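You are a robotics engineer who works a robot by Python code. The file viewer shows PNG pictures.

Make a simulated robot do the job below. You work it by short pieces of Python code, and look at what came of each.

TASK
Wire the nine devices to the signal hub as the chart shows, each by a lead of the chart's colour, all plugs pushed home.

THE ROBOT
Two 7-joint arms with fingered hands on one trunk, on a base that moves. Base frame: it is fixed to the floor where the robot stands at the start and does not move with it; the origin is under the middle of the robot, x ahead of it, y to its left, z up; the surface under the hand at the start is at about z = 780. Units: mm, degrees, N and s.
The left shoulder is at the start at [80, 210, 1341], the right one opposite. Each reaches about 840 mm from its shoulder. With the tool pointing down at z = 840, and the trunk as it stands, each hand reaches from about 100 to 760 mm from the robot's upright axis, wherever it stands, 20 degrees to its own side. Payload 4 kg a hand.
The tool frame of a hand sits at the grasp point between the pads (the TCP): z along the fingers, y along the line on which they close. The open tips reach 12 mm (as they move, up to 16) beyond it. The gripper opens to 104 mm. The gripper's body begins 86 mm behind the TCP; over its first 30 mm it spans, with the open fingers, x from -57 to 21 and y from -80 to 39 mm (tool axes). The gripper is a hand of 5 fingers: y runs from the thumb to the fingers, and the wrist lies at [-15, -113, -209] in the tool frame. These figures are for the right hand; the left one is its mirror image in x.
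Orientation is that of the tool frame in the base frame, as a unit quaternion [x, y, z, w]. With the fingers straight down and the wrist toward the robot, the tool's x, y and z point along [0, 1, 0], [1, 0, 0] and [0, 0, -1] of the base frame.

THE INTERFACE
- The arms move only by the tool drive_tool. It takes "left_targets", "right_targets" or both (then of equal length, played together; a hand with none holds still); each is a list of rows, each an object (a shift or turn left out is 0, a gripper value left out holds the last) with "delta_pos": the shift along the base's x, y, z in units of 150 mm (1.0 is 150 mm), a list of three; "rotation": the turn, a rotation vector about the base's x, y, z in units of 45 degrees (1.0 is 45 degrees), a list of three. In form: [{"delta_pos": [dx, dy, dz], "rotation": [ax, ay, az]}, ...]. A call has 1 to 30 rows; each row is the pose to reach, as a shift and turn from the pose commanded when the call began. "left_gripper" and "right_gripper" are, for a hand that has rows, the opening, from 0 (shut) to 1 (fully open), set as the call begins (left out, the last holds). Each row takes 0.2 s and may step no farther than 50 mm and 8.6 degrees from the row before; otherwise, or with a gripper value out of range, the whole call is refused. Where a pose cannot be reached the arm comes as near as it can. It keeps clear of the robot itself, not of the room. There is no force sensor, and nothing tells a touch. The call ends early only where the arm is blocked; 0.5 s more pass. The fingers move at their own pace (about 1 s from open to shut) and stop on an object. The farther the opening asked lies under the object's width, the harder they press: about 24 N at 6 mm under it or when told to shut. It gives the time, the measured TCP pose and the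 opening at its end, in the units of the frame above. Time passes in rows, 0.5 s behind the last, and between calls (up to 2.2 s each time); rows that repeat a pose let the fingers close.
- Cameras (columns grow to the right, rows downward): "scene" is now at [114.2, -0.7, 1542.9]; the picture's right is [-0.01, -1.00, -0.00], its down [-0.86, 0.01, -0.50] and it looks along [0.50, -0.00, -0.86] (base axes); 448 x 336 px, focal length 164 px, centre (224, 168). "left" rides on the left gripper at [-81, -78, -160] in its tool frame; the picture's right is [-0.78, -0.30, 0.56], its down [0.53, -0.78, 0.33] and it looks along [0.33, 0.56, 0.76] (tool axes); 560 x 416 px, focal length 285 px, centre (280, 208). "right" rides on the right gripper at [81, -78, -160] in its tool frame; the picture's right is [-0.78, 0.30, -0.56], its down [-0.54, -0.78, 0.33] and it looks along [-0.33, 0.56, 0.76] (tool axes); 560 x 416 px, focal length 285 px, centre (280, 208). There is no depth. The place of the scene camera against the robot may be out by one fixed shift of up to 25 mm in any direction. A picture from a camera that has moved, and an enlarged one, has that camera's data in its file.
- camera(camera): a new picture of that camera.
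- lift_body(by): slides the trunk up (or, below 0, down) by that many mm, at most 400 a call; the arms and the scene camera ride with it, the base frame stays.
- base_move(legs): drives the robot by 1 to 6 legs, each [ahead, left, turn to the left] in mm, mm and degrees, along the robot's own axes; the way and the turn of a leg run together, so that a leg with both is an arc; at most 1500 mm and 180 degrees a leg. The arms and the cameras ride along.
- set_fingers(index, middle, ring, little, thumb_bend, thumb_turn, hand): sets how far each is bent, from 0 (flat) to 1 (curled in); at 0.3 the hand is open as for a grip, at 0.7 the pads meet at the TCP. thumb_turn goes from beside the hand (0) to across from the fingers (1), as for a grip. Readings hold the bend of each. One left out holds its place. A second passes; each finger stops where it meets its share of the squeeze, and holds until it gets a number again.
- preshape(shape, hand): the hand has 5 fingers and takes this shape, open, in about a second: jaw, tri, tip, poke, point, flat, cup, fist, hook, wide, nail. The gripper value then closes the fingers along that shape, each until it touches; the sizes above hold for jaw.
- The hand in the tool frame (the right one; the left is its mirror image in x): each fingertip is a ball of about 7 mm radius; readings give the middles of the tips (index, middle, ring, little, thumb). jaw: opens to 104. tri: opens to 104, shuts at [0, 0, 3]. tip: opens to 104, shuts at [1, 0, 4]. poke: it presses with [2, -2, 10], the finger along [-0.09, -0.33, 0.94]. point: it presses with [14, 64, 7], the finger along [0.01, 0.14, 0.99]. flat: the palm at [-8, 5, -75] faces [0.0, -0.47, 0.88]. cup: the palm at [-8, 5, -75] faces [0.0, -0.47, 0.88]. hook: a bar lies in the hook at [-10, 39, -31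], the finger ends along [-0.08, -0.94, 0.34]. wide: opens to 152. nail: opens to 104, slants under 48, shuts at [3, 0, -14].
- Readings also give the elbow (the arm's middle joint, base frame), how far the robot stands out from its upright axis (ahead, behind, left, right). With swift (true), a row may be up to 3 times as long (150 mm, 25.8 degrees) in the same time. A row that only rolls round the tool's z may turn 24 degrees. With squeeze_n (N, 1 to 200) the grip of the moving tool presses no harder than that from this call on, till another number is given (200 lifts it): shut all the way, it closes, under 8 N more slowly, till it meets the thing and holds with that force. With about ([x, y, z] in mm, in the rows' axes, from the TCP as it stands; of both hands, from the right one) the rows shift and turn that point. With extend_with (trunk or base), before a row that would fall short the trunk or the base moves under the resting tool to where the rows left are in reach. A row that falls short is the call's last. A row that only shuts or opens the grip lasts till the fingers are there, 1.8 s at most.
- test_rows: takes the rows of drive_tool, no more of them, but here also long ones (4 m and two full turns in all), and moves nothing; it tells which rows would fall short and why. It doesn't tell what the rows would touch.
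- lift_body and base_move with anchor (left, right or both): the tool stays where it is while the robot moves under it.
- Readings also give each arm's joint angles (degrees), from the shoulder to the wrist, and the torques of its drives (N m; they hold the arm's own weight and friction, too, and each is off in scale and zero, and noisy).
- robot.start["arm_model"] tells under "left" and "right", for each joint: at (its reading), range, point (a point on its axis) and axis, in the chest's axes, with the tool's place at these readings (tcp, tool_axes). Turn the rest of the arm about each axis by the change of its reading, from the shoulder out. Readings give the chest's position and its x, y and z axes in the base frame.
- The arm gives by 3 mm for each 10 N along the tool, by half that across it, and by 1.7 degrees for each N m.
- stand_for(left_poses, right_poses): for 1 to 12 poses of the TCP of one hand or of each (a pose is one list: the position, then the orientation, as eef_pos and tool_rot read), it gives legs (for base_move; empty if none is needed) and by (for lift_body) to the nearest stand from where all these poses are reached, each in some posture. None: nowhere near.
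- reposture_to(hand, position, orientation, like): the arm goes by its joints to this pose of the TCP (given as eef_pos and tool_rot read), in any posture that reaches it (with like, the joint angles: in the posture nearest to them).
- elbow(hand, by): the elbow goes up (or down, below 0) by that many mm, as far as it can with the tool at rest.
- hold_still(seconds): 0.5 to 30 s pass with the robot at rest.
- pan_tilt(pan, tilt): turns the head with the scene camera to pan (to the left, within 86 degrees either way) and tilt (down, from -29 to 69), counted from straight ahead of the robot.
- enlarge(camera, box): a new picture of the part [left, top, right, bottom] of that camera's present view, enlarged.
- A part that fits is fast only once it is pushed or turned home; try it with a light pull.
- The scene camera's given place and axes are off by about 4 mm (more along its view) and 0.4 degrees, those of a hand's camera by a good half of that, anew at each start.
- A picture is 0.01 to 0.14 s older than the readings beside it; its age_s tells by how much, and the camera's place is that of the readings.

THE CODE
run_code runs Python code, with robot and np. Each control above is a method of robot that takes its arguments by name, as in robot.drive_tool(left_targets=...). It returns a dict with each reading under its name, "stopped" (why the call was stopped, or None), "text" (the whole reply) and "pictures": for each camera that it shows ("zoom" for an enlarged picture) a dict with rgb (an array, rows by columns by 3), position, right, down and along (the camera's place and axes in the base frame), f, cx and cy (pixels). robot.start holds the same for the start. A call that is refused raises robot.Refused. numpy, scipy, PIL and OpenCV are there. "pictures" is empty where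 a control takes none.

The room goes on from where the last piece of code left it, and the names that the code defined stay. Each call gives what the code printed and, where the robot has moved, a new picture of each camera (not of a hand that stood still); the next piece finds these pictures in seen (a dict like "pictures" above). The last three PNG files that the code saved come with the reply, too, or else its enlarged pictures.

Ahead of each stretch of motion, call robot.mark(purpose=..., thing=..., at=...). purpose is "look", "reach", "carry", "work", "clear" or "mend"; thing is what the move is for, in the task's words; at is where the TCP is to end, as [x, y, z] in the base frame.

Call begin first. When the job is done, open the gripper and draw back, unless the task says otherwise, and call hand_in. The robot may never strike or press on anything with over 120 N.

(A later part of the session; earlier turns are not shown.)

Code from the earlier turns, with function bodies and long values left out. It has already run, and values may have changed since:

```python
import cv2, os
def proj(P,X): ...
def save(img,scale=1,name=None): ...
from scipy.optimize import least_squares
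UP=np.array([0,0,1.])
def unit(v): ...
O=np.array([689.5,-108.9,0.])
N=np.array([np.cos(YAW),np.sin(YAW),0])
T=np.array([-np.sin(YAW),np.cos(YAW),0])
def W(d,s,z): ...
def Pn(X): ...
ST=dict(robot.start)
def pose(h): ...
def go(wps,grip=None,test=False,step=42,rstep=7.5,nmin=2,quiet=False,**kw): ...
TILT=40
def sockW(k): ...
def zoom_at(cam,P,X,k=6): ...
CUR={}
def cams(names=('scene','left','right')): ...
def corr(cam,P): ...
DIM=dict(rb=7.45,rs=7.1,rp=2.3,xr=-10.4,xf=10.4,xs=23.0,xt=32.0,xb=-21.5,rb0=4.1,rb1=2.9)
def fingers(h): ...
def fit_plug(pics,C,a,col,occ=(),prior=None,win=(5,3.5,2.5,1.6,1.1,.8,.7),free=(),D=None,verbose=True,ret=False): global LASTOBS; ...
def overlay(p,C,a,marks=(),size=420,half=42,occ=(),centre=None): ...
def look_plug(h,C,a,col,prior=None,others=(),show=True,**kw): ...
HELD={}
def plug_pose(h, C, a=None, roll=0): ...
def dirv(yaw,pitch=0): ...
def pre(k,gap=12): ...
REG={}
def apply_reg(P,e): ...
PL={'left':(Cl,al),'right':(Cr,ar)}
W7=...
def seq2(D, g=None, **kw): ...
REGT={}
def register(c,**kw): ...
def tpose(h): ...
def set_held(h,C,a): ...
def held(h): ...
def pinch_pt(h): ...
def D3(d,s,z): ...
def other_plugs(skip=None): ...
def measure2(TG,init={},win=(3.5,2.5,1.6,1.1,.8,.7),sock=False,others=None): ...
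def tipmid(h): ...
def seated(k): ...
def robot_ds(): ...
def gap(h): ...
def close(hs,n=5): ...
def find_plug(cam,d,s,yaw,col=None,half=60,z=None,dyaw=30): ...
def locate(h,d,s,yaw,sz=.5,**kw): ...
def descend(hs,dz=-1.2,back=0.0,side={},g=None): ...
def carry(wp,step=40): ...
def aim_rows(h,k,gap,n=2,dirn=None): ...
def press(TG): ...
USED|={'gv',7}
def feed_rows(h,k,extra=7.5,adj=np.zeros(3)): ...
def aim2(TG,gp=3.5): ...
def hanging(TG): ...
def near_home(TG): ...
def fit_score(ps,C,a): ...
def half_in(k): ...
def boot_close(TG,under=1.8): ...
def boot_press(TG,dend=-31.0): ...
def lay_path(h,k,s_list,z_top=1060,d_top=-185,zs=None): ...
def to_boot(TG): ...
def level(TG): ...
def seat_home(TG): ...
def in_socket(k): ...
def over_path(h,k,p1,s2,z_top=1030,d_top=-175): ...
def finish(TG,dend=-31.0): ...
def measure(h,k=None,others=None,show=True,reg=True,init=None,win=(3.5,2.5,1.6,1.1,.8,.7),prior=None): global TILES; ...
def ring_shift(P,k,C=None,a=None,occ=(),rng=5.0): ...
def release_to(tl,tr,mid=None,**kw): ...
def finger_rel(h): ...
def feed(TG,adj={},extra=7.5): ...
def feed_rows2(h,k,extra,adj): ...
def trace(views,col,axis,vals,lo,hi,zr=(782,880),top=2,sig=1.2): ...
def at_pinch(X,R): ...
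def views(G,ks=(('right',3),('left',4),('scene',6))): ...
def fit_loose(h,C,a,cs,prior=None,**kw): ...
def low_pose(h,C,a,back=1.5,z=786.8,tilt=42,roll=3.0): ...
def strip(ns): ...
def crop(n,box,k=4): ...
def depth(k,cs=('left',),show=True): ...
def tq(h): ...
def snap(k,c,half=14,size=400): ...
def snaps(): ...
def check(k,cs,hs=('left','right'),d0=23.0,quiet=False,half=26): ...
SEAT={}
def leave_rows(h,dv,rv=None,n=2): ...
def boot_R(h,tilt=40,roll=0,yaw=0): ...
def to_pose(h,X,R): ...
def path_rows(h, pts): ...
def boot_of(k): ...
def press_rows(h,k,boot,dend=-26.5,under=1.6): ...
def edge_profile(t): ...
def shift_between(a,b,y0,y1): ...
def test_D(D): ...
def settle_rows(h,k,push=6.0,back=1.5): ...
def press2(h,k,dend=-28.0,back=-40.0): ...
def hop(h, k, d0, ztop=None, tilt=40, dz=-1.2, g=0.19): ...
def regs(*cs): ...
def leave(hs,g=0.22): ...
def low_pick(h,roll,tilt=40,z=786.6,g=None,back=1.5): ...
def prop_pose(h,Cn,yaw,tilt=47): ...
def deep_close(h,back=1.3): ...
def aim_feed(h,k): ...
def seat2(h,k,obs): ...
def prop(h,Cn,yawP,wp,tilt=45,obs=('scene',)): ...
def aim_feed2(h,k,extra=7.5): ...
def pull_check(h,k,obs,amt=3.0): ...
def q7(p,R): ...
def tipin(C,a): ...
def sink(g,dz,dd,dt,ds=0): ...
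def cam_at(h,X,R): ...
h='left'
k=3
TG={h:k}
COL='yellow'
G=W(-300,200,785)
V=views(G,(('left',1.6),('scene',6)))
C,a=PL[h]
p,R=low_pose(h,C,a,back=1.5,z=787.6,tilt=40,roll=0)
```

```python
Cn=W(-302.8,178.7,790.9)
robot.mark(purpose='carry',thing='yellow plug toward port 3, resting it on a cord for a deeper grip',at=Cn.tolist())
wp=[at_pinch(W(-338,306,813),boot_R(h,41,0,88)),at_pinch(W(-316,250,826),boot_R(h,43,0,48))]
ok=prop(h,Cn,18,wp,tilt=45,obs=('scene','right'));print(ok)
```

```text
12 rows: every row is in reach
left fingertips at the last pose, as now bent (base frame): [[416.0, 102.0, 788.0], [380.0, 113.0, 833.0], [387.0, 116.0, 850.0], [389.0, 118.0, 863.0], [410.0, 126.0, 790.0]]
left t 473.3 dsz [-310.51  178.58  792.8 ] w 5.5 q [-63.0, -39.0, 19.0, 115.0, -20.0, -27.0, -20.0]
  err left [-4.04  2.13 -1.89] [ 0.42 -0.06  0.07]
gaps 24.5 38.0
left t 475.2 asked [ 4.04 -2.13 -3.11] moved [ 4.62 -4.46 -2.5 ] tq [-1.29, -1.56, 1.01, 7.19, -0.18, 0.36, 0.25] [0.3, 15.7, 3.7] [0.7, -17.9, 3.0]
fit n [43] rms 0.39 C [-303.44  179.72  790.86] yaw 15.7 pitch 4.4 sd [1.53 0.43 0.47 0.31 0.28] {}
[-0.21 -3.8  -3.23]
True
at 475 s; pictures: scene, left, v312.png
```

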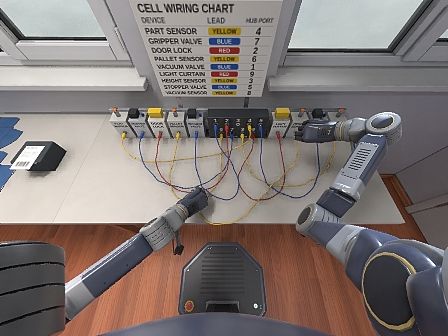

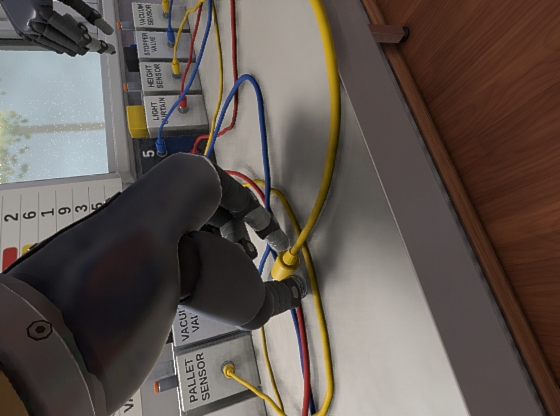

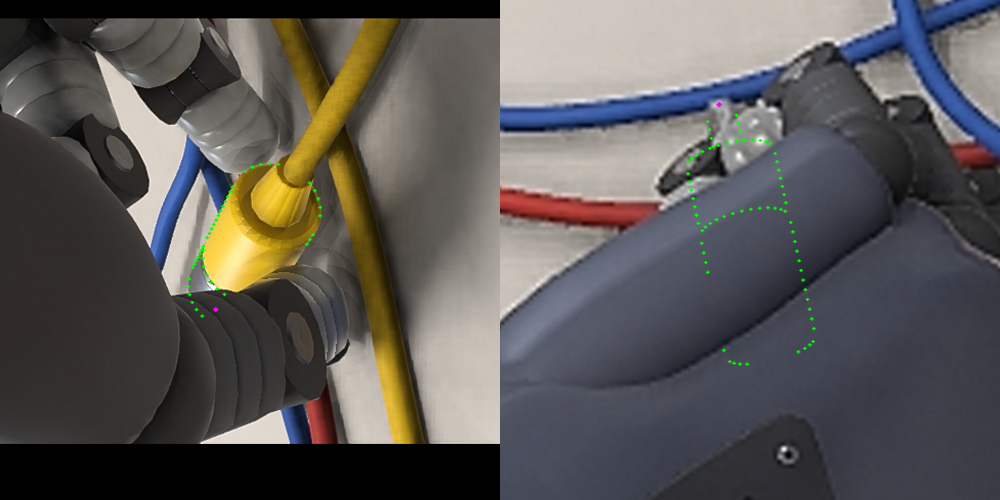

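```python
robot.mark(purpose='reach',thing='deeper grip on the yellow plug',at=PL[h][0].tolist())
C,a=PL[h];ah=unit(a-UP*a[2]);e=C-ah*1.0-pinch_pt(h);dv=(e-UP*(e@UP))*0.7+UP*0.3
seq2({h:([dv,dv,dv,dv],None)},g=0,squeeze_n=10);print('gap',gap(h))
p,R=pose(h);F=np.array(ST[h+'_fingertips']);c=R.T@(C-p);c[1]=(F[0][1]+F[4][1])/2+0.3;HELD[h]=(c,R.T@a)
C1,a1,tl=look_plug(h,*held(h),COL,prior=lambda C,a:[(C[2]-791.0)/0.8]);finger_rel(h);print(Pn(pinch_pt(h)));save(np.hstack(tl))
```

```text
left t 476.5 asked [-0.53  2.47  0.3 ] moved [1.51 2.76 1.2 ] tq [-0.3, -2.65, 0.12, 6.73, -0.15, -0.01, 0.36] [-0.4, 12.4, 4.4] [0.0, -10.5, 2.9]
gap 22.9
fit n [32] rms 0.30 C [-301.59  178.32  791.5 ] yaw 17.8 pitch 3.4 sd [1.76 0.57 0.53 0.62 0.46] {}
  in tool [ 2.18 -0.51  2.2 ] axis [0.746, 0.0, 0.666] tips [-0.4 12.4  4.4] [  0.  -10.5   2.9]
left finger mid: along 0.5 up -2.1 left 0.3 gap 22.9 in-hand tilt 40.8
[-302.13  178.67  788.83]
at 477 s; pictures: scene, left, v313.png
```

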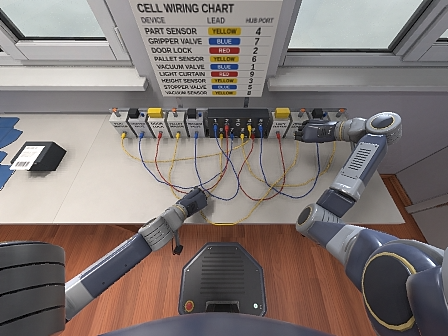

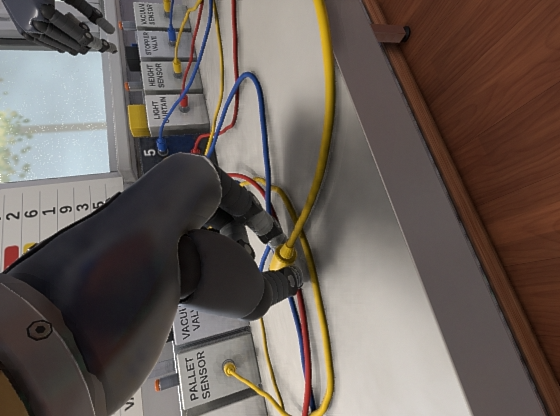

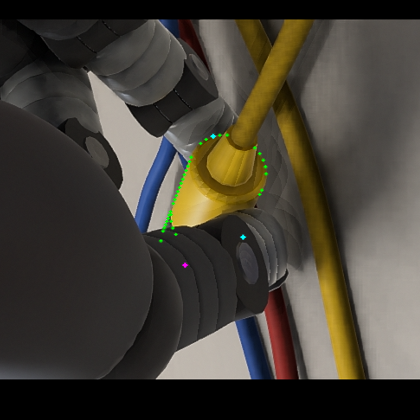

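```python
print(TILT);set_held(h,C1,a1)
HELD[h]=(np.array([HELD[h][0][0]*0.5,0.9,HELD[h][0][2]]),HELD[h][1])
pe,Re=plug_pose(h,pre(3,13),dirv(0,1));print(Pn(pe),np.degrees(np.arcsin(Re[:,2]@N)))
wp=[at_pinch(W(-298,175,822),boot_R(h,43,0,16)),at_pinch(W(-235,100,885),boot_R(h,42,0,8)),(pe+D3(-65,12,24),Re),(pe+D3(-18,0,6),Re),(pe,Re)]
robot.mark(purpose='carry',thing='yellow plug to port 3',at=pe.tolist())
r=carry({h:wp},step=36)
if r is not None and gap(h)>19:
    measure2(TG,win=W7);finger_rel(h)
```

```text
40
[-47.3    0.9  876.91] 42.790151551406225
10 rows: every row is in reach
left fingertips at the last pose, as now bent (base frame): [[642.0, -111.0, 871.0], [613.0, -92.0, 918.0], [620.0, -89.0, 936.0], [623.0, -88.0, 948.0], [645.0, -88.0, 872.0]]
left t 480.2 dsz [-48.01   2.58 872.7 ] w 7.6 q [-54.0, 44.0, 58.0, 70.0, 6.0, -60.0, -114.0]
  err left [-0.72  1.68 -4.21] [ 0.71 -0.2   0.11]
gaps 24.3 38.0
  left 3 ring [-0.57  0.05] 1.00 score 50/[31, 26] yaw 4.3 pitch 3.5 in tool [ 2.23 -0.18  0.62] TIP [-14.11   5.15  -0.31] body [-45.96   2.75  -2.27] pinch [-45.43   3.62  -6.1 ]
left finger mid: along -0.7 up -4.4 left -0.3 gap 24.3 in-hand tilt 39.3
at 480 s; pictures: scene, left, v314.png
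```

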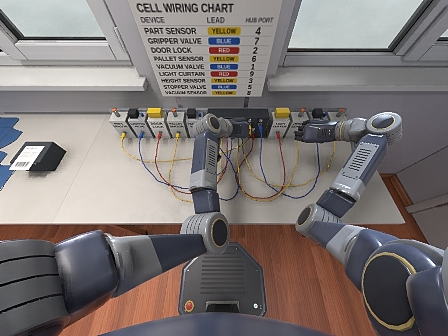

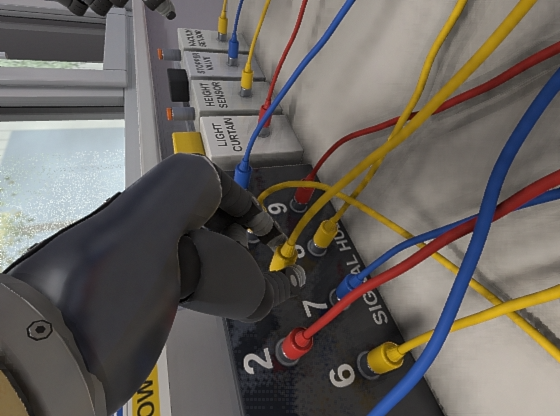

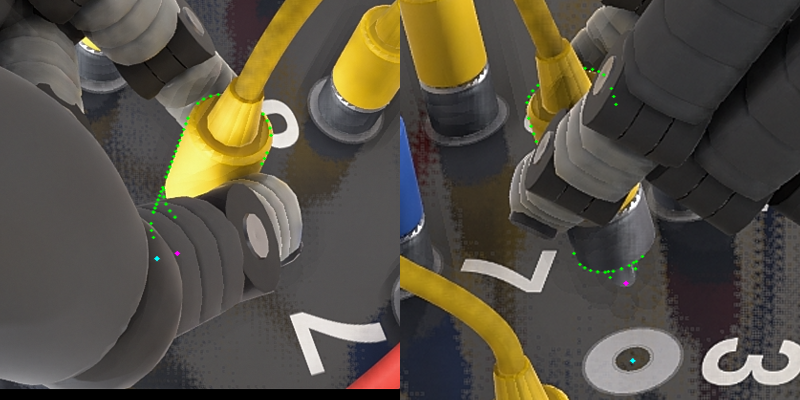

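```python
robot.mark(purpose='work',thing='yellow plug into port 3',at=(sockW(k)-N*27).tolist())
seq2({h:aim_rows(h,k,4.0,dirn=dirv(0,1))});measure2(TG);finger_rel(h)
V=views(sockW(3)-N*30,(('right',3),));save(V['right'])
```

```text
left t 481.6 asked [ 9.92 -2.6   1.8 ] moved [10.   -1.93  4.5 ] tq [-0.61, 10.94, -3.17, 7.07, 0.46, 0.19, 0.28] [-0.4, 12.4, 4.4] [0.2, -11.9, 2.8]
  left 3 ring [-1.98 -0.12] 1.00 score 56/[37, 24] yaw -6.2 pitch -1.6 in tool [2.18 0.08 0.22] TIP [-4.41 -3.01  1.49] body [-36.21   0.42   2.39] pinch [-35.51   1.48  -1.74]
left finger mid: along 0.5 up -4.0 left -0.1 gap 24.3 in-hand tilt 41.4
at 482 s; pictures: scene, left, v315.png, v316.png
```

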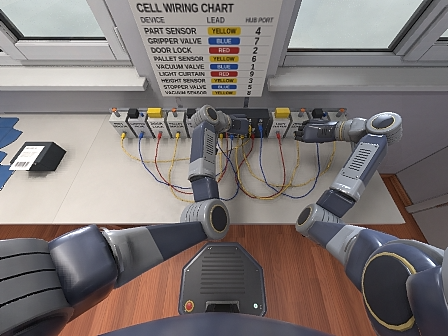

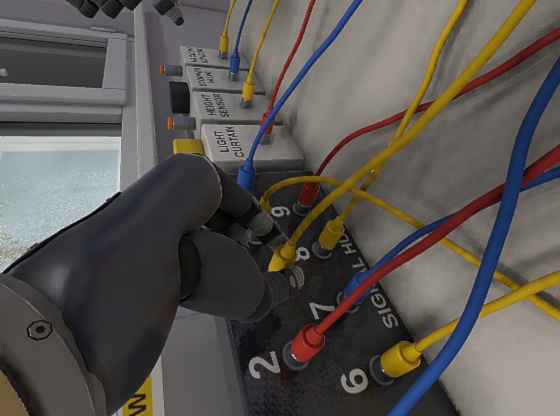

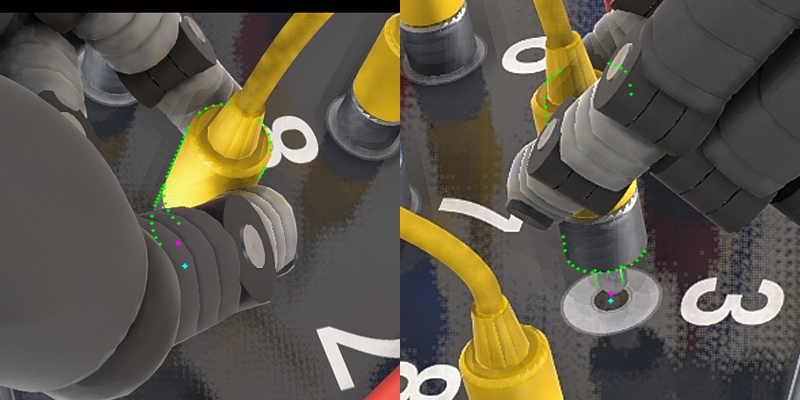

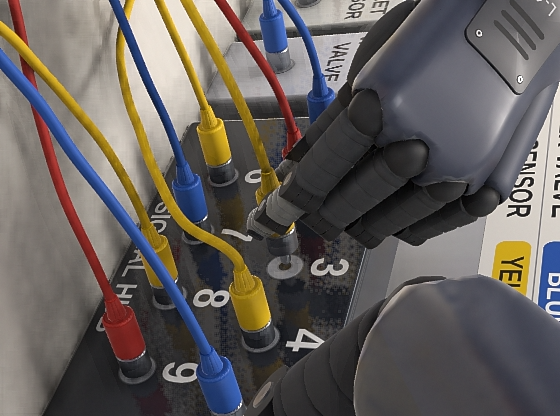

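```python
print(DIM)
C,a=held(h)
pl=apply_reg(corr('left',zoom_at('left',CUR['left'],C-a*10,6)),REG['left']);pr=apply_reg(corr('right',zoom_at('right',CUR['right'],C+a*2,6)),REG['right'])
sh,sc=ring_shift(pr,k,C,a,fingers(h)+other_plugs(k));print(Pn(O+sh),sc);pr['position']=pr['position']-sh
def mark_axis(p,C,a,S=2):
    im=cv2.resize(np.ascontiguousarray(p['rgb']),None,fx=S,fy=S,interpolation=cv2.INTER_CUBIC)
    for x in(-26,-23,-20,-11,23,32):
        u=proj(p,np.array([C+a*x]))[0]*S;cv2.circle(im,(int(u[0]),int(u[1])),2,(255,0,255),-1)
    u=proj(p,np.array([sockW(k)]))[0]*S;cv2.circle(im,(int(u[0]),int(u[1])),2,(0,255,255),-1)
    return im
save(mark_axis(pl,C,a));save(mark_axis(pr,C,a))
p,R=tpose(h);print('hand y',np.degrees(np.arctan2(-(R[:,1]@N),R[:,1]@T)))
```

```text
{'rb': 7.35, 'rs': 7.25, 'rp': 2.4, 'xr': -11.1, 'xf': 10.5, 'xs': 22.5, 'xt': 32.0, 'xb': -22, 'rb0': 4.1, 'rb1': 2.9}
[ 0.   -1.92 -0.1 ] 0.99513227
hand y 175.7654418391357
at 482 s; pictures: v317.png, v318.png
```

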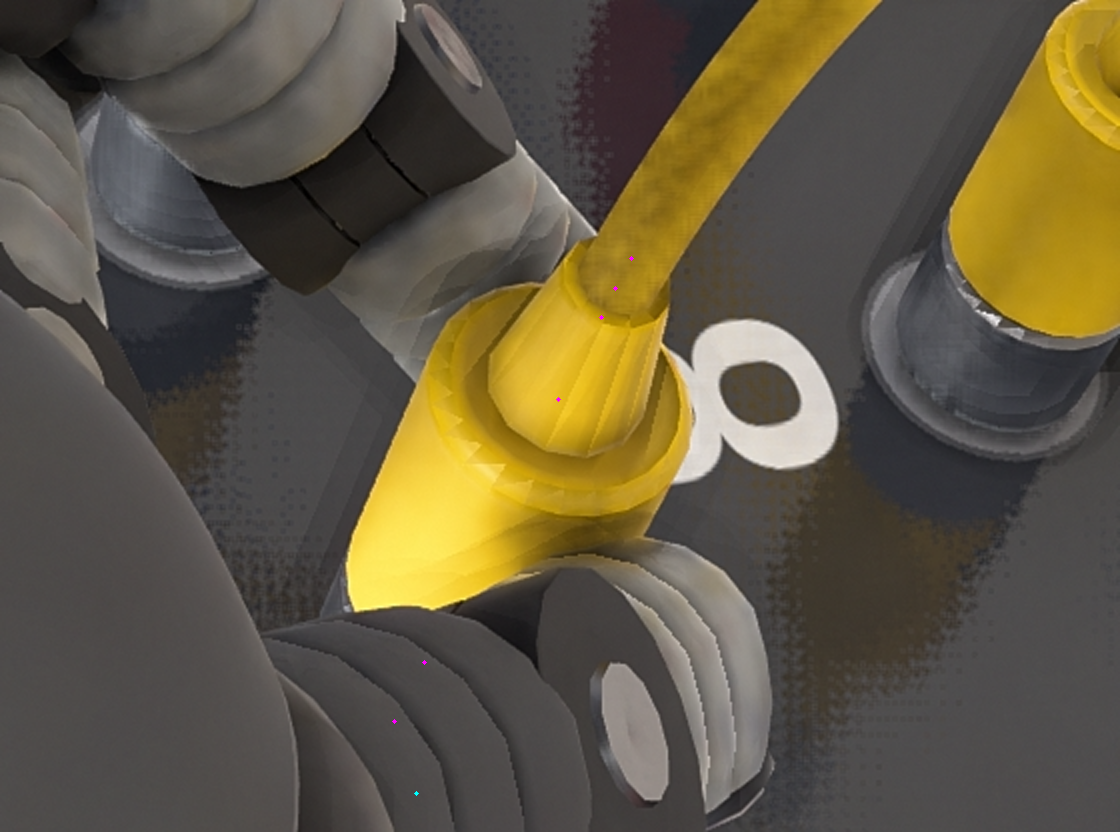

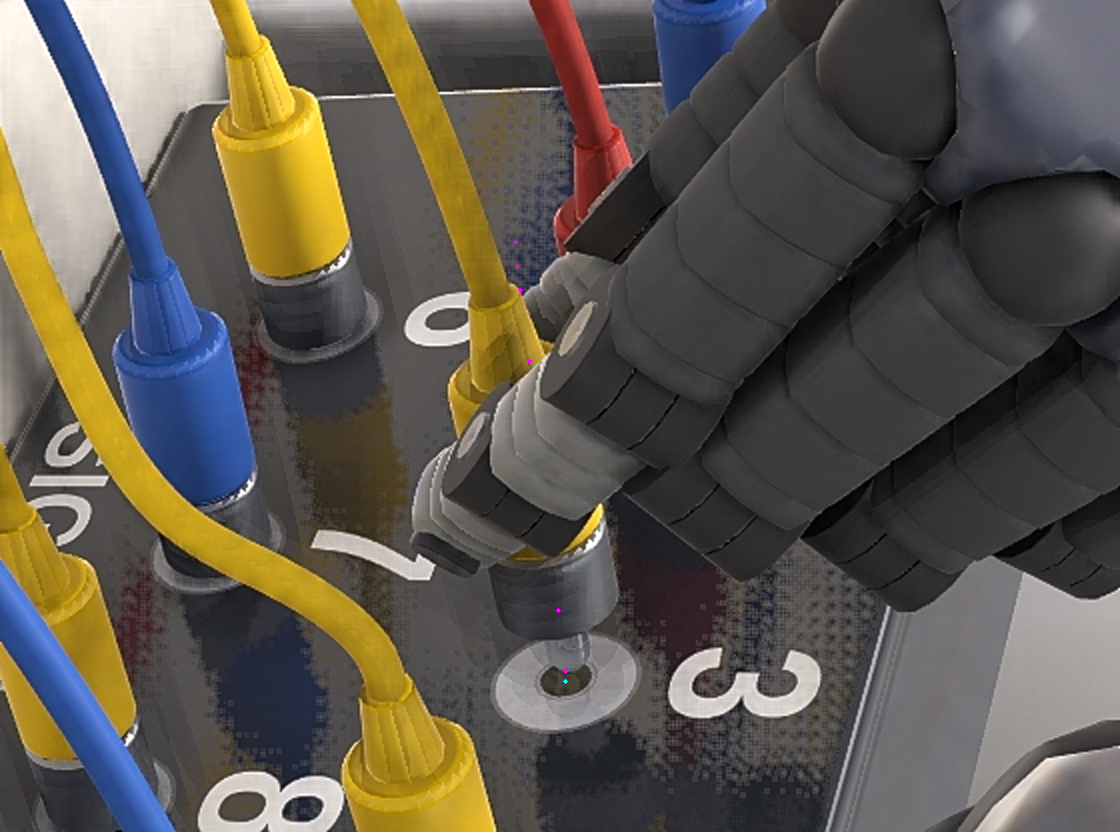

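```python
def pt_res(C,a,obs):
    return np.concatenate([(proj(p,np.array([C+a*x]))[0]-np.array(uv)/2)/s for p,x,uv,s in obs])
obs=[(pr,-23.3,(495,295),.8),(pr,-11.1,(506,377),2.0),(pr,29.6,(567,651),1.0),(pr,22.5,(555,597),1.5),(pl,-23.3,(616,283),1.0),(pl,-11.1,(560,398),1.0)]
def f(x): return pt_res(C+x[:3],dirv(x[3],x[4]),obs)
s_=least_squares(f,np.array([0,0,0,-3,2.]));C1=C+s_.x[:3];a1=dirv(*s_.x[3:]);print(s_.x,np.round(s_.fun,1),np.sqrt(np.diag(np.linalg.inv(s_.jac.T@s_.jac))))
print('TIP',Pn(C1+a1*32)-Pn(sockW(k)),'body',Pn(C1)-Pn(sockW(k)))
occ=fingers(h)+other_plugs(k)
C2,a2=fit_plug([pl,pr],C1,a1,COL,occ=occ,win=(1.6,1.1,.8,.7),prior=lambda C_,a_:pt_res(C_,a_,obs))
print('TIP',Pn(C2+a2*32)-Pn(sockW(k)),'body',Pn(C2)-Pn(sockW(k)))
save(np.hstack([overlay(q,C2,a2,marks=[sockW(k)],occ=occ,size=600,half=36,centre=C2+a2*6) for q in(pl,pr)]))
set_held(h,C2,a2);finger_rel(h)
```

```text
[ 2.48 -0.17 -1.24 -0.08 -0.88] [ 5.1 -0.4  3.2  1.6 -0.1  1.2  1.3  4.   1.1 -5.2  3.1  3.8] [0.13 0.12 0.1  0.39 0.27]
TIP [-1.74  0.58  0.66] body [-33.73   0.62   1.16]
fit n [20, 24] rms 1.55 C [-33.84   0.52 877.24] yaw -0.3 pitch -0.9 sd [0.12 0.09 0.07 0.12 0.07] {}
TIP [-1.85  0.34  0.71] body [-33.84   0.52   1.21]
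left finger mid: along -1.9 up -2.9 left -0.3 gap 24.3 in-hand tilt 40.7
at 482 s; pictures: v319.png
```

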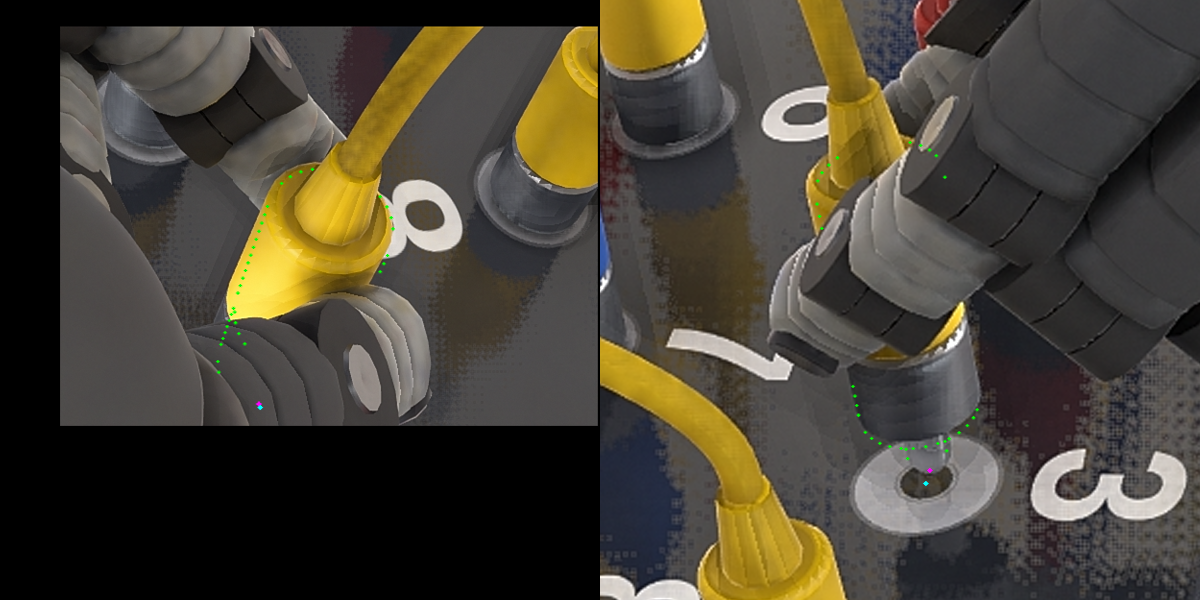

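```python
print(REG['left'],REG['right'])
for c in('left','right'):
    register(c,verbose=True)
    for k_ in(1,2,3,4,5,6,7,8,9,'lc','hs','sv','vv','pal'):
        z=zoom_at(c,CUR[c],sockW(k_),4)
        if z is None: continue
        p=apply_reg(corr(c,z),REG[c])
        if p is None: continue
        Cq,aq=seated(k_) if k_!=3 else (C2,a2)
        sh,sc=ring_shift(p,k_,Cq,aq,fingers('left')+other_plugs(k_),rng=4)
        if sh is not None: print(c,k_,Pn(O+sh)[1:],round(sc,2))
```

```text
[0. 0. 0. 0. 0. 0.] [0. 0. 0. 0. 0. 0.]
 reg left [] [0. 0. 0. 0. 0. 0.] rms 0.00
left 2 [-0.52  0.92] 0.99
left 4 [0.26 0.49] 0.74
left 6 [-0.41  1.14] 0.95
left 8 [-0.17  1.18] 0.98
left 9 [-0.15  1.22] 0.51
left lc [0.32 1.26] 0.82
left hs [0.74 0.75] 0.64
left sv [0.91 0.66] 0.51
 reg right [] [0. 0. 0. 0. 0. 0.] rms 0.00
right 3 [-1.87 -0.1 ] 0.99
right 4 [-1.54  0.11] 1.0
right 5 [-0.46 -0.38] 0.5
right 6 [-1.48 -0.03] 0.94
right 7 [-1.61 -0.05] 0.81
right 8 [-1.42  0.  ] 0.93
right 9 [-1.33 -0.32] 0.99
right lc [-1.05 -0.54] 0.8
right hs [-1.1  -0.56] 0.96
right vv [-2.37 -0.35] 0.65
right pal [-2.25 -0.16] 0.54
at 482 s; pictures: 3868_zoom.png, 3869_zoom.png, 3870_zoom.png
```

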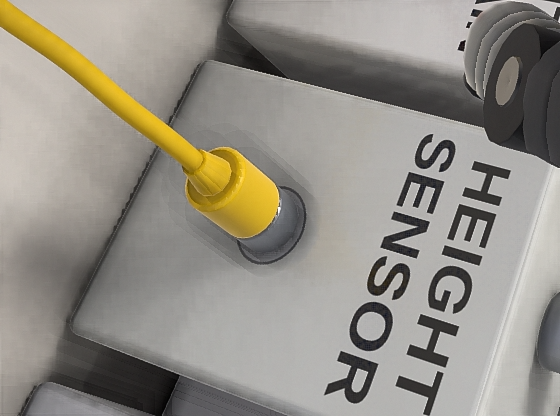

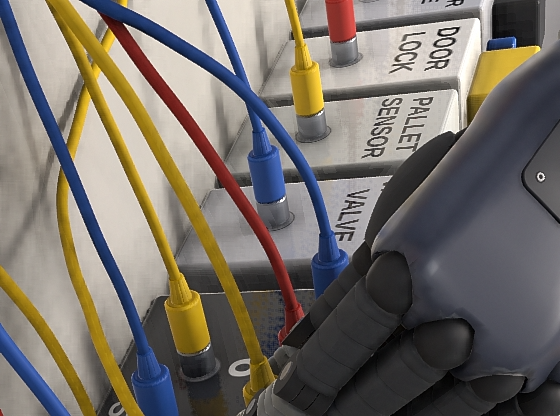

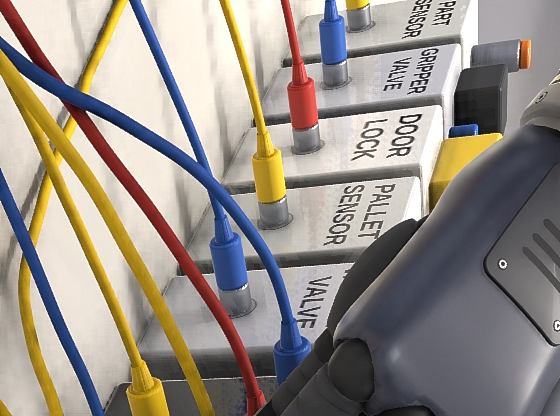

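```python
ALLK=[1,2,3,4,5,6,7,8,9,'part','gv','door','pal','vv','lc','hs','sv','vs']
def register(c,verbose=False):
    cams([c]);P0=corr(c,CUR[c]);cp=P0['position'];O_=[];occ0=fingers('left')+fingers('right')
    for k_ in ALLK:
        X=sockW(k_);v=X-cp;dist=np.linalg.norm(v)
        if v@P0['along']<50 or abs(v@N)/dist<0.3 or (c!='scene' and dist>600): continue
        uv=proj(P0,np.array([X]))[0];H_,W_=P0['rgb'].shape[:2]
        if not(8<uv[0]<W_-8 and 8<uv[1]<H_-8): continue
        z=zoom_at(c,CUR[c],X,6 if dist>280 else 4)
        if z is None: continue
        p=corr(c,z)
        Cq,aq=(seated(k_) if k_ in USED else held(h))
        sh,sc=ring_shift(p,k_,Cq,aq,occ0+other_plugs(k_),rng=4)
        if sh is not None and sc>0.72: O_.append((k_,p,X,proj(p,np.array([X+sh]))[0],p['f']/dist,sc))
    def f(e): return np.r_[np.concatenate([(proj(apply_reg(p,e),np.array([X]))[0]-uv)/s/(0.15 if sc>.9 else .3) for k_,p,X,uv,s,sc in O_]) if O_ else [],e[:3]/1.5,e[3:]/0.15]
    e=least_squares(f,np.zeros(6),loss='soft_l1',f_scale=1.5).x if O_ else np.zeros(6)
    REG[c]=e;REGT[c]=(ST['t'],cp.copy())
    if verbose: print('reg',c,[o[0] for o in O_],Pn(O+e[:3]),e[3:],'rms %.2f'%np.sqrt(np.mean(f(e)**2)))
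print(USED)
for c in('left','right'): register(c,True)
pl=apply_reg(corr('left',zoom_at('left',CUR['left'],C-a*10,6)),REG['left']);pr=apply_reg(corr('right',zoom_at('right',CUR['right'],C+a*2,6)),REG['right'])
sh,sc=ring_shift(pr,k,C2,a2,fingers(h)+other_plugs(k));print(Pn(O+sh),sc);pr['position']=pr['position']-sh
obs=[(pr,-23.3,(495,295),.8),(pr,-11.1,(506,377),2.0),(pr,29.6,(567,651),1.0),(pr,22.5,(555,597),1.5),(pl,-23.3,(616,283),1.0),(pl,-11.1,(560,398),1.0)]
s_=least_squares(f,np.array([0,0,0,-3,2.]));C1=C+s_.x[:3];a1=dirv(*s_.x[3:]);print(s_.x,np.round(s_.fun,1))
print('TIP',Pn(C1+a1*32)-Pn(sockW(k)),'body',Pn(C1)-Pn(sockW(k)))
C2,a2=fit_plug([pl,pr],C1,a1,COL,occ=occ,win=(1.9,1.6,1.1,.8,.7),prior=lambda C_,a_:pt_res(C_,a_,obs)*.4)
print('TIP',Pn(C2+a2*32)-Pn(sockW(k)),'body',Pn(C2)-Pn(sockW(k)))
save(np.hstack([overlay(q,C2,a2,marks=[sockW(k)],occ=occ,size=600,half=36,centre=C2+a2*6) for q in(pl,pr)]))
set_held(h,C2,a2);finger_rel(h)
```

```text
{'pal', 1, 2, 4, 5, 6, 7, 8, 9, 'door', 'vv', 'sv', 'gv', 'hs', 'lc', 'part', 'vs'}
reg left [2, 4, 6, 8, 'lc', 'hs', 'sv'] [-0.59  0.61 -0.58] [-0.03  0.05  0.  ] rms 0.55
reg right [3, 4, 6, 7, 8, 9, 'lc', 'hs'] [-0.35  0.98  0.07] [-0.08 -0.1   0.06] rms 0.59
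[-0.   -0.19 -0.08] 0.99640906
[ 2.43  0.02 -1.76 -0.34 -0.13] [ 1.7 -1.5  2.1  1.2 -0.6  0.8  0.8  3.7  0.5 -4.4  1.   4.1]
TIP [-1.81  0.61  0.56] body [-33.81   0.8    0.63]
fit n [34, 31] rms 0.76 C [-34.89   0.29 877.11] yaw -2.8 pitch 0.5 sd [0.13 0.1  0.07 0.15 0.09] {}
TIP [-2.93 -1.27  1.39] body [-34.89   0.29   1.08]
left finger mid: along -0.9 up -2.7 left -0.1 gap 24.3 in-hand tilt 39.3
at 482 s; pictures: v320.png
```

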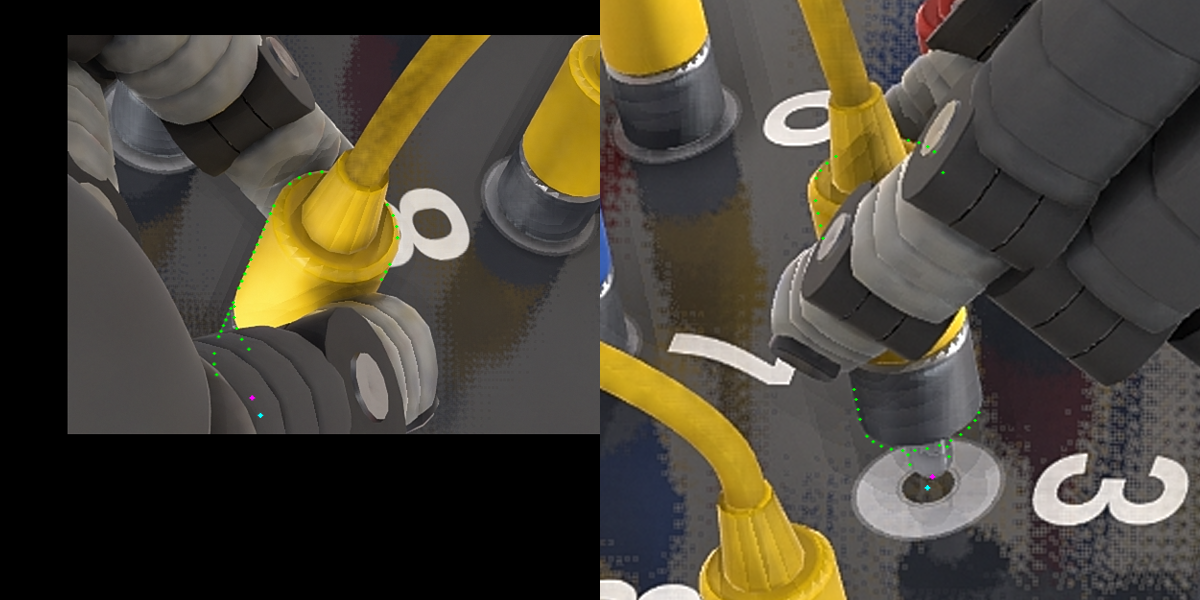

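```python
def f2(x):
    pl2=dict(pl,position=pl['position']+UP*x[6]+T*x[7]);xb=x[5]
    ob=[(pr,xb,(495,295),.8),(pr,-11.1,(506,377),2.0),(pr,29.6,(567,651),1.0),(pr,22.5,(555,597),1.5),(pl2,xb,(616,283),1.0),(pl2,-11.1,(560,398),1.0)]
    return np.r_[pt_res(C+x[:3],dirv(x[3],x[4]),ob),x[6]/.4,x[7]/.4,(xb+22.5)/1.5]
s_=least_squares(f2,np.array([0,0,0,-3,2.,-22.5,0,0]));C1=C+s_.x[:3];a1=dirv(*s_.x[3:5]);print(s_.x,np.round(s_.fun,1))
print('TIP',Pn(C1+a1*32)-Pn(sockW(k)),'body',Pn(C1)-Pn(sockW(k)))
```

```text
[  1.5    0.09  -1.87  -1.1    0.81 -21.92  -0.56   0.02] [-0.1 -0.1  1.3 -0.5 -0.2 -0.9  0.8  2.4 -0.6 -0.2  1.   0.1 -1.4  0.   0.4]
TIP [-2.75  0.11  0.97] body [-34.74   0.73   0.52]
at 482 s; pictures: none, as the robot has not moved
```

```python
set_held(h,C1,a1);finger_rel(h)
ok=feed(TG,extra=6.0);print(ok)
```

```text
left finger mid: along -1.1 up -2.2 left -0.5 gap 24.3 in-hand tilt 39.0
left t 483.1 asked [14.25  0.39 -1.01] moved [10.63 -0.72 -2.5 ] tq [0.89, 12.6, -3.43, 8.63, 0.54, 2.07, -0.06] [-0.4, 12.4, 4.4] [-3.8, -10.8, 2.9]
  left 3 ring [ 0.19 -0.  ] 0.98 score 56/[49, 26] yaw -22.8 pitch -4.1 in tool [-0.54  4.82 -0.91] TIP [  0.62 -16.88  -3.03] body [-28.82  -4.53  -0.75] pinch [-24.94   1.03  -3.98]
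left finger mid: along 0.8 up -4.7 left 4.1 gap 23.2 in-hand tilt 41.0
False
at 483 s; pictures: scene, left, v321.png
```

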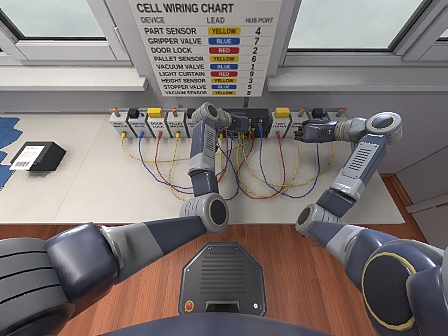

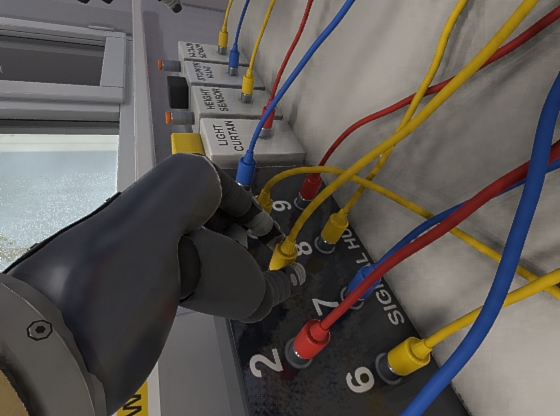

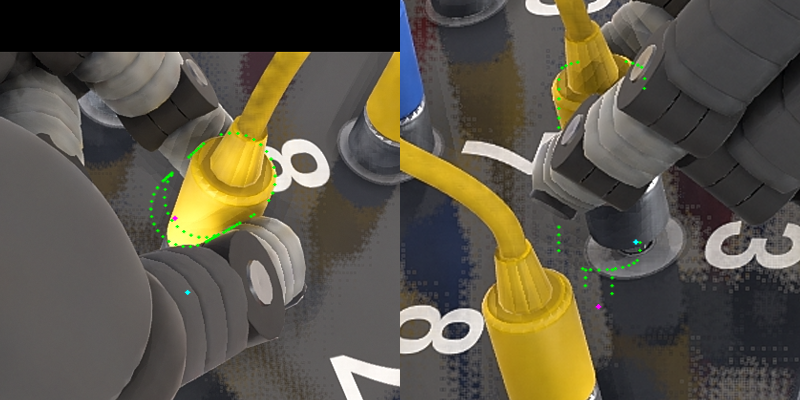

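```python
measure(h,k,reg=False,init=(sockW(k)-N*27.5-UP*1.2,dirv(0,2)),win=(1.9,1.6,1.1,.8,.7),prior=lambda C,a:np.array(in_socket(k)(C,a))*2,others=['right']);finger_rel(h)
C,a=held(h)
pr=apply_reg(corr('right',zoom_at('right',CUR['right'],C+a*2,6)),REG['right']);save(mark_axis(pr,C,a))
```

```text
left 3 ring [ 0.2  -0.01] 0.98 score 46/[35, 26] yaw 2.0 pitch 1.0 in tool [ 0.69  1.49 -0.34] TIP [ 4.73 -0.19  0.19] body [-27.24  -1.31  -0.36] pinch [-24.94   1.03  -3.98]
left finger mid: along 0.4 up -5.1 left 0.4 gap 23.2 in-hand tilt 38.3
at 483 s; pictures: v322.png, v323.png
```

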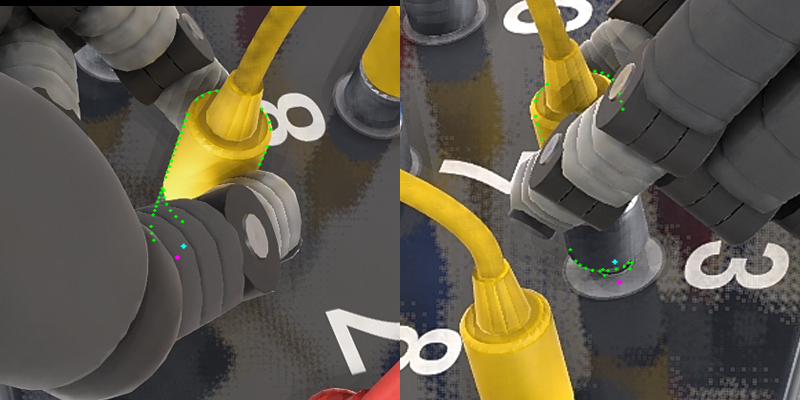

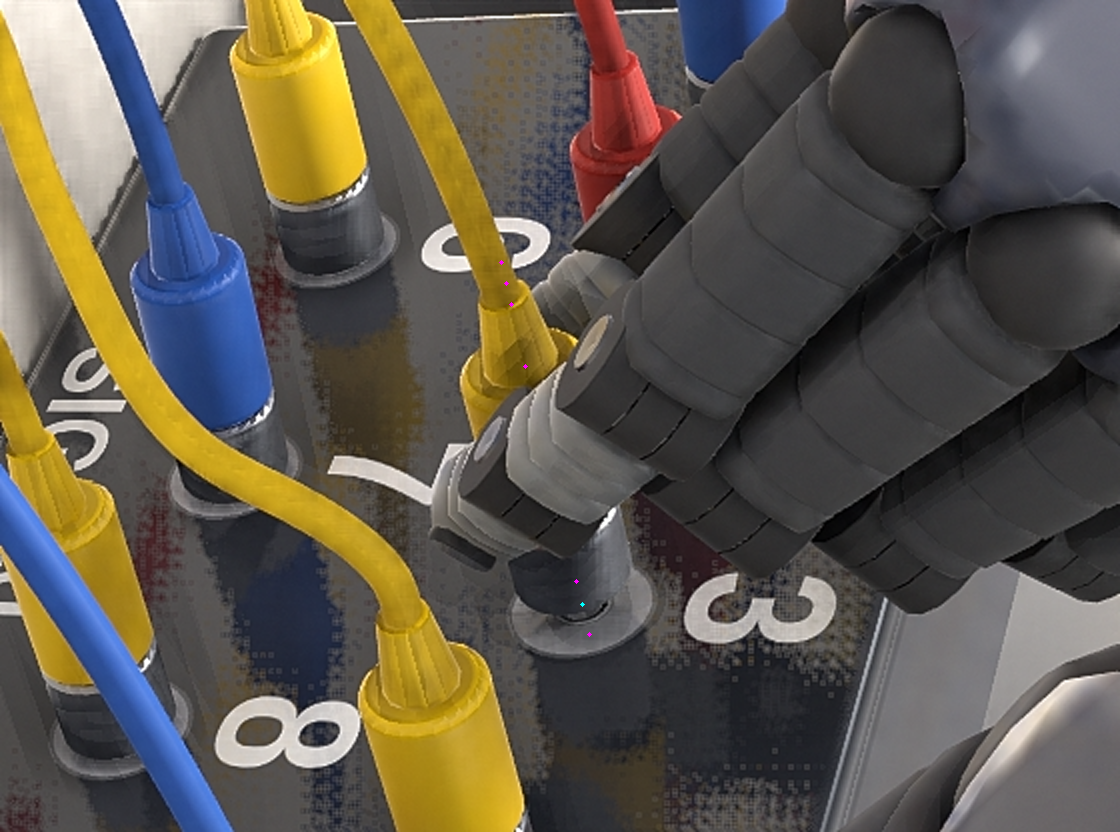

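```python
USED.add(k)
robot.mark(purpose='work',thing='press the yellow plug home in port 3',at=(sockW(k)-N*38).tolist())
to_boot(TG);print(hanging(TG));C,a=held(h);print('boot',Pn(C-a*19)-Pn(sockW(k)))
pr=apply_reg(corr('right',zoom_at('right',CUR['right'],C+a*2,6)),REG['right']);save(mark_axis(pr,C,a))
```

```text
left t 484.2 asked [-24.4   -2.44  -1.8 ] moved [-20.21  -2.14  -0.7 ] tq [-0.23, 10.49, -3.0, 6.38, 0.49, 0.26, 0.21] [0.0, 17.8, 3.2] [-0.9, -17.9, 2.7]
  left 3 ring [ 0.11 -0.19] 0.99 score 60/[23, 46] yaw 0.9 pitch -0.9 in tool [15.71 -3.85 10.43] TIP [ 4.34 -0.25  0.04] body [-27.66  -0.75   0.55] pinch [-44.12  -2.34  -4.47]
True
boot [-46.65  -1.04   0.86]
at 484 s; pictures: scene, left, v324.png, v325.png
```

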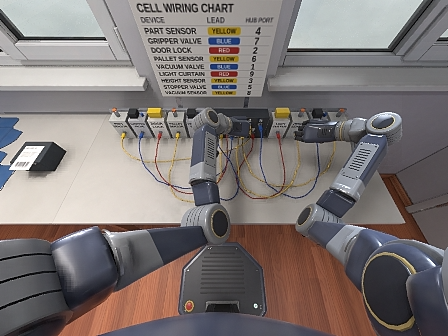

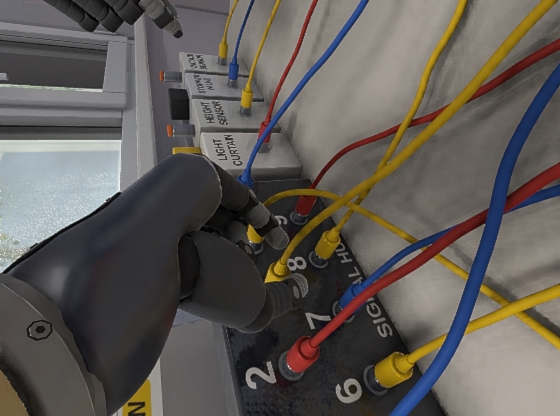

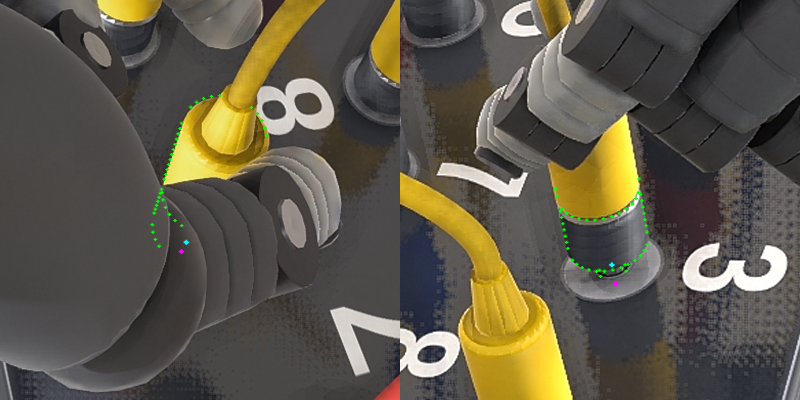

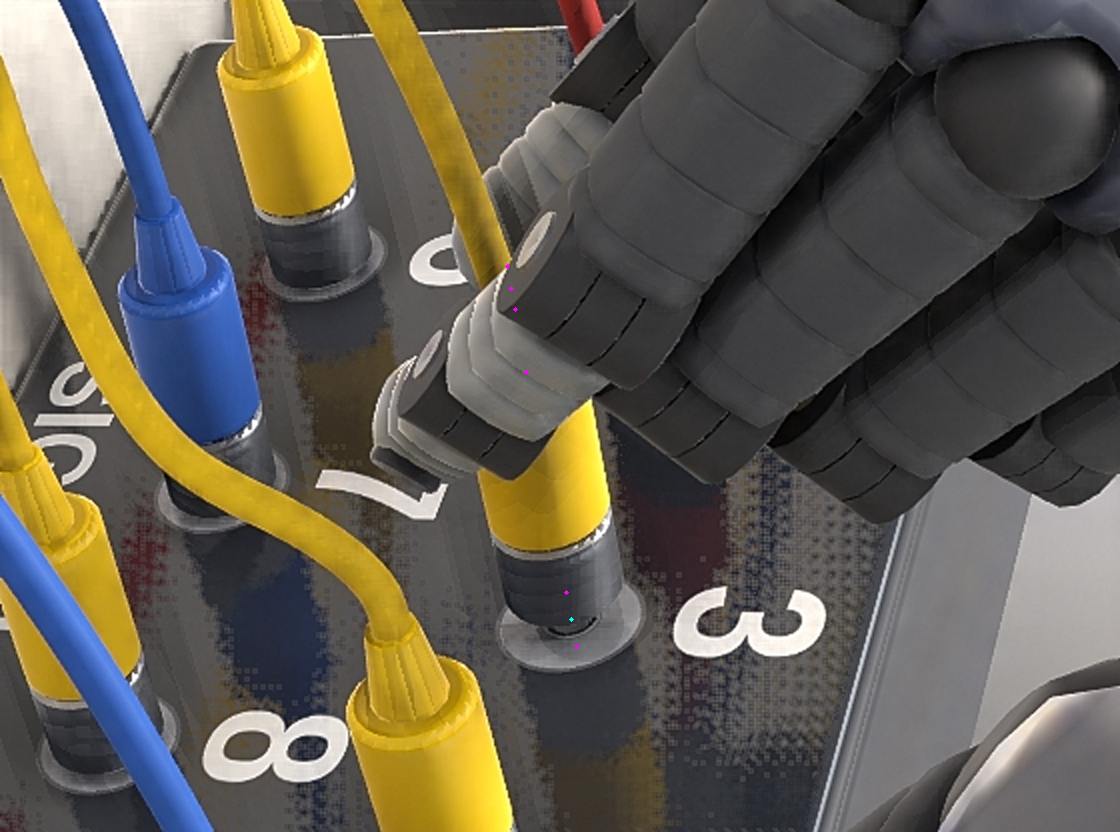

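```python
boot_close(TG,under=1.9);print(level(TG),gap(h))
C,a=held(h);SEAT[k]=(C,a,ST['t']);print('finger offset',Pn(pinch_pt(h))-Pn(C-a*19))
```

```text
left t 485.8 asked [-2.53  2.34  3.17] moved [-3.87  1.54  2.  ] tq [-0.74, 10.28, -3.12, 7.36, 0.53, 0.53, 0.23] [-1.3, 7.6, 3.8] [-0.1, -8.0, 2.7]
  left 3 ring [ 0.35 -0.09] 0.99 score 57/[4, 63] yaw 0.4 pitch 2.6 in tool [17.39 -0.74 16.91] TIP [ 4.61 -0.05  0.09] body [-27.36  -0.28  -1.37] pinch [-49.03   1.62  -2.48]
True 15.6
finger offset [-2.69  2.04 -0.25]
at 486 s; pictures: scene, left, v326.png
```

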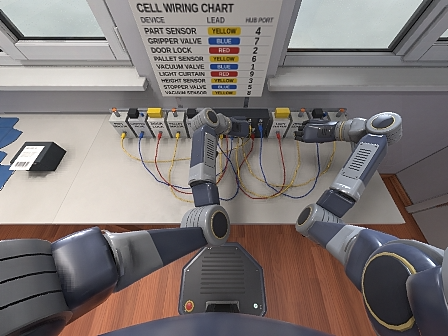

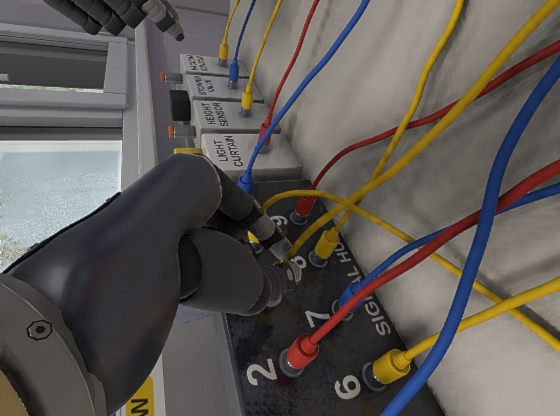

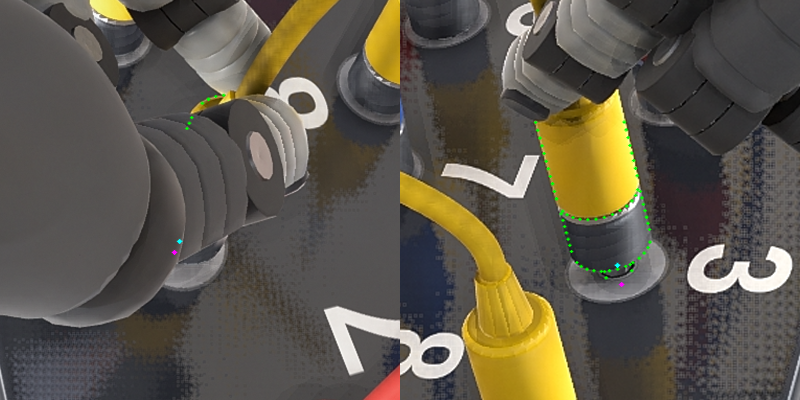

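```python
P,_=press2(h,k,dend=-27.5);P=[q-UP*0.6 for q in P];seq2({h:(P,None)})
regs();tl=check(k,['right']);print('pinch',Pn(pinch_pt(h))-Pn(sockW(k)),gap(h));save(np.hstack(tl+[snap(k,'right')[:400,:400]]))
```

```text
left t 487.6 asked [ 9.03 -0.9   1.7 ] moved [ 7.39 -1.41  1.5 ] tq [0.33, 10.25, -2.49, 7.86, 0.27, 1.6, 0.14] [-1.3, 7.6, 3.8] [-4.8, -8.1, 2.8]
3  r:0.97 body [-25.48  -0.69  -3.38] n [53]
pinch [-42.06  -0.92  -1.32] 15.7
at 488 s; pictures: scene, left, v327.png
```

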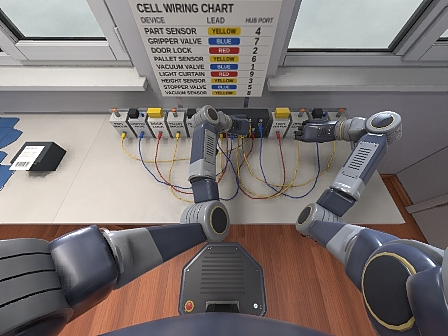

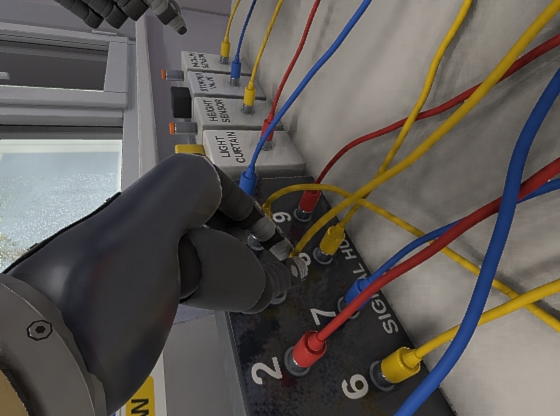

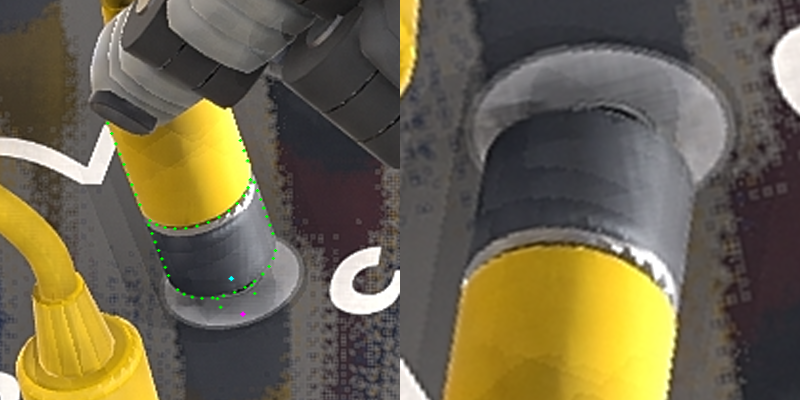

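```python
robot.mark(purpose='mend',thing='re-grip the boot of the port 3 plug',at=(sockW(k)-N*45).tolist())
R1=tpose(h)[1];b=sockW(k)+D3(-44.5,-0.5,-5.5);P0=pinch_pt(h)
seq2({h:path_rows(h,[(P0+D3(-2,0,0),R1),(b-N*1.0,R1)])},g=0.19,squeeze_n=10)
regs();tl=check(k,['right','left'],d0=25);print(Pn(pinch_pt(h))-Pn(sockW(k)),Pn(boot_of(k))-Pn(sockW(k)));save(np.hstack(tl))
```

```text
left t 488.4 asked [-3.44  0.42 -4.18] moved [-0.1   2.01 -3.6 ] tq [-0.71, 10.0, -3.06, 7.02, 0.52, 0.24, 0.26] [0.3, 15.7, 3.8] [0.0, -18.2, 1.9]
3  r:0.98 l:no ring body [-26.11  -0.79  -1.83] n [44, 28]
[-41.95   0.43  -4.12] [-46.58  -1.1   -3.  ]
at 488 s; pictures: scene, left, v328.png
```

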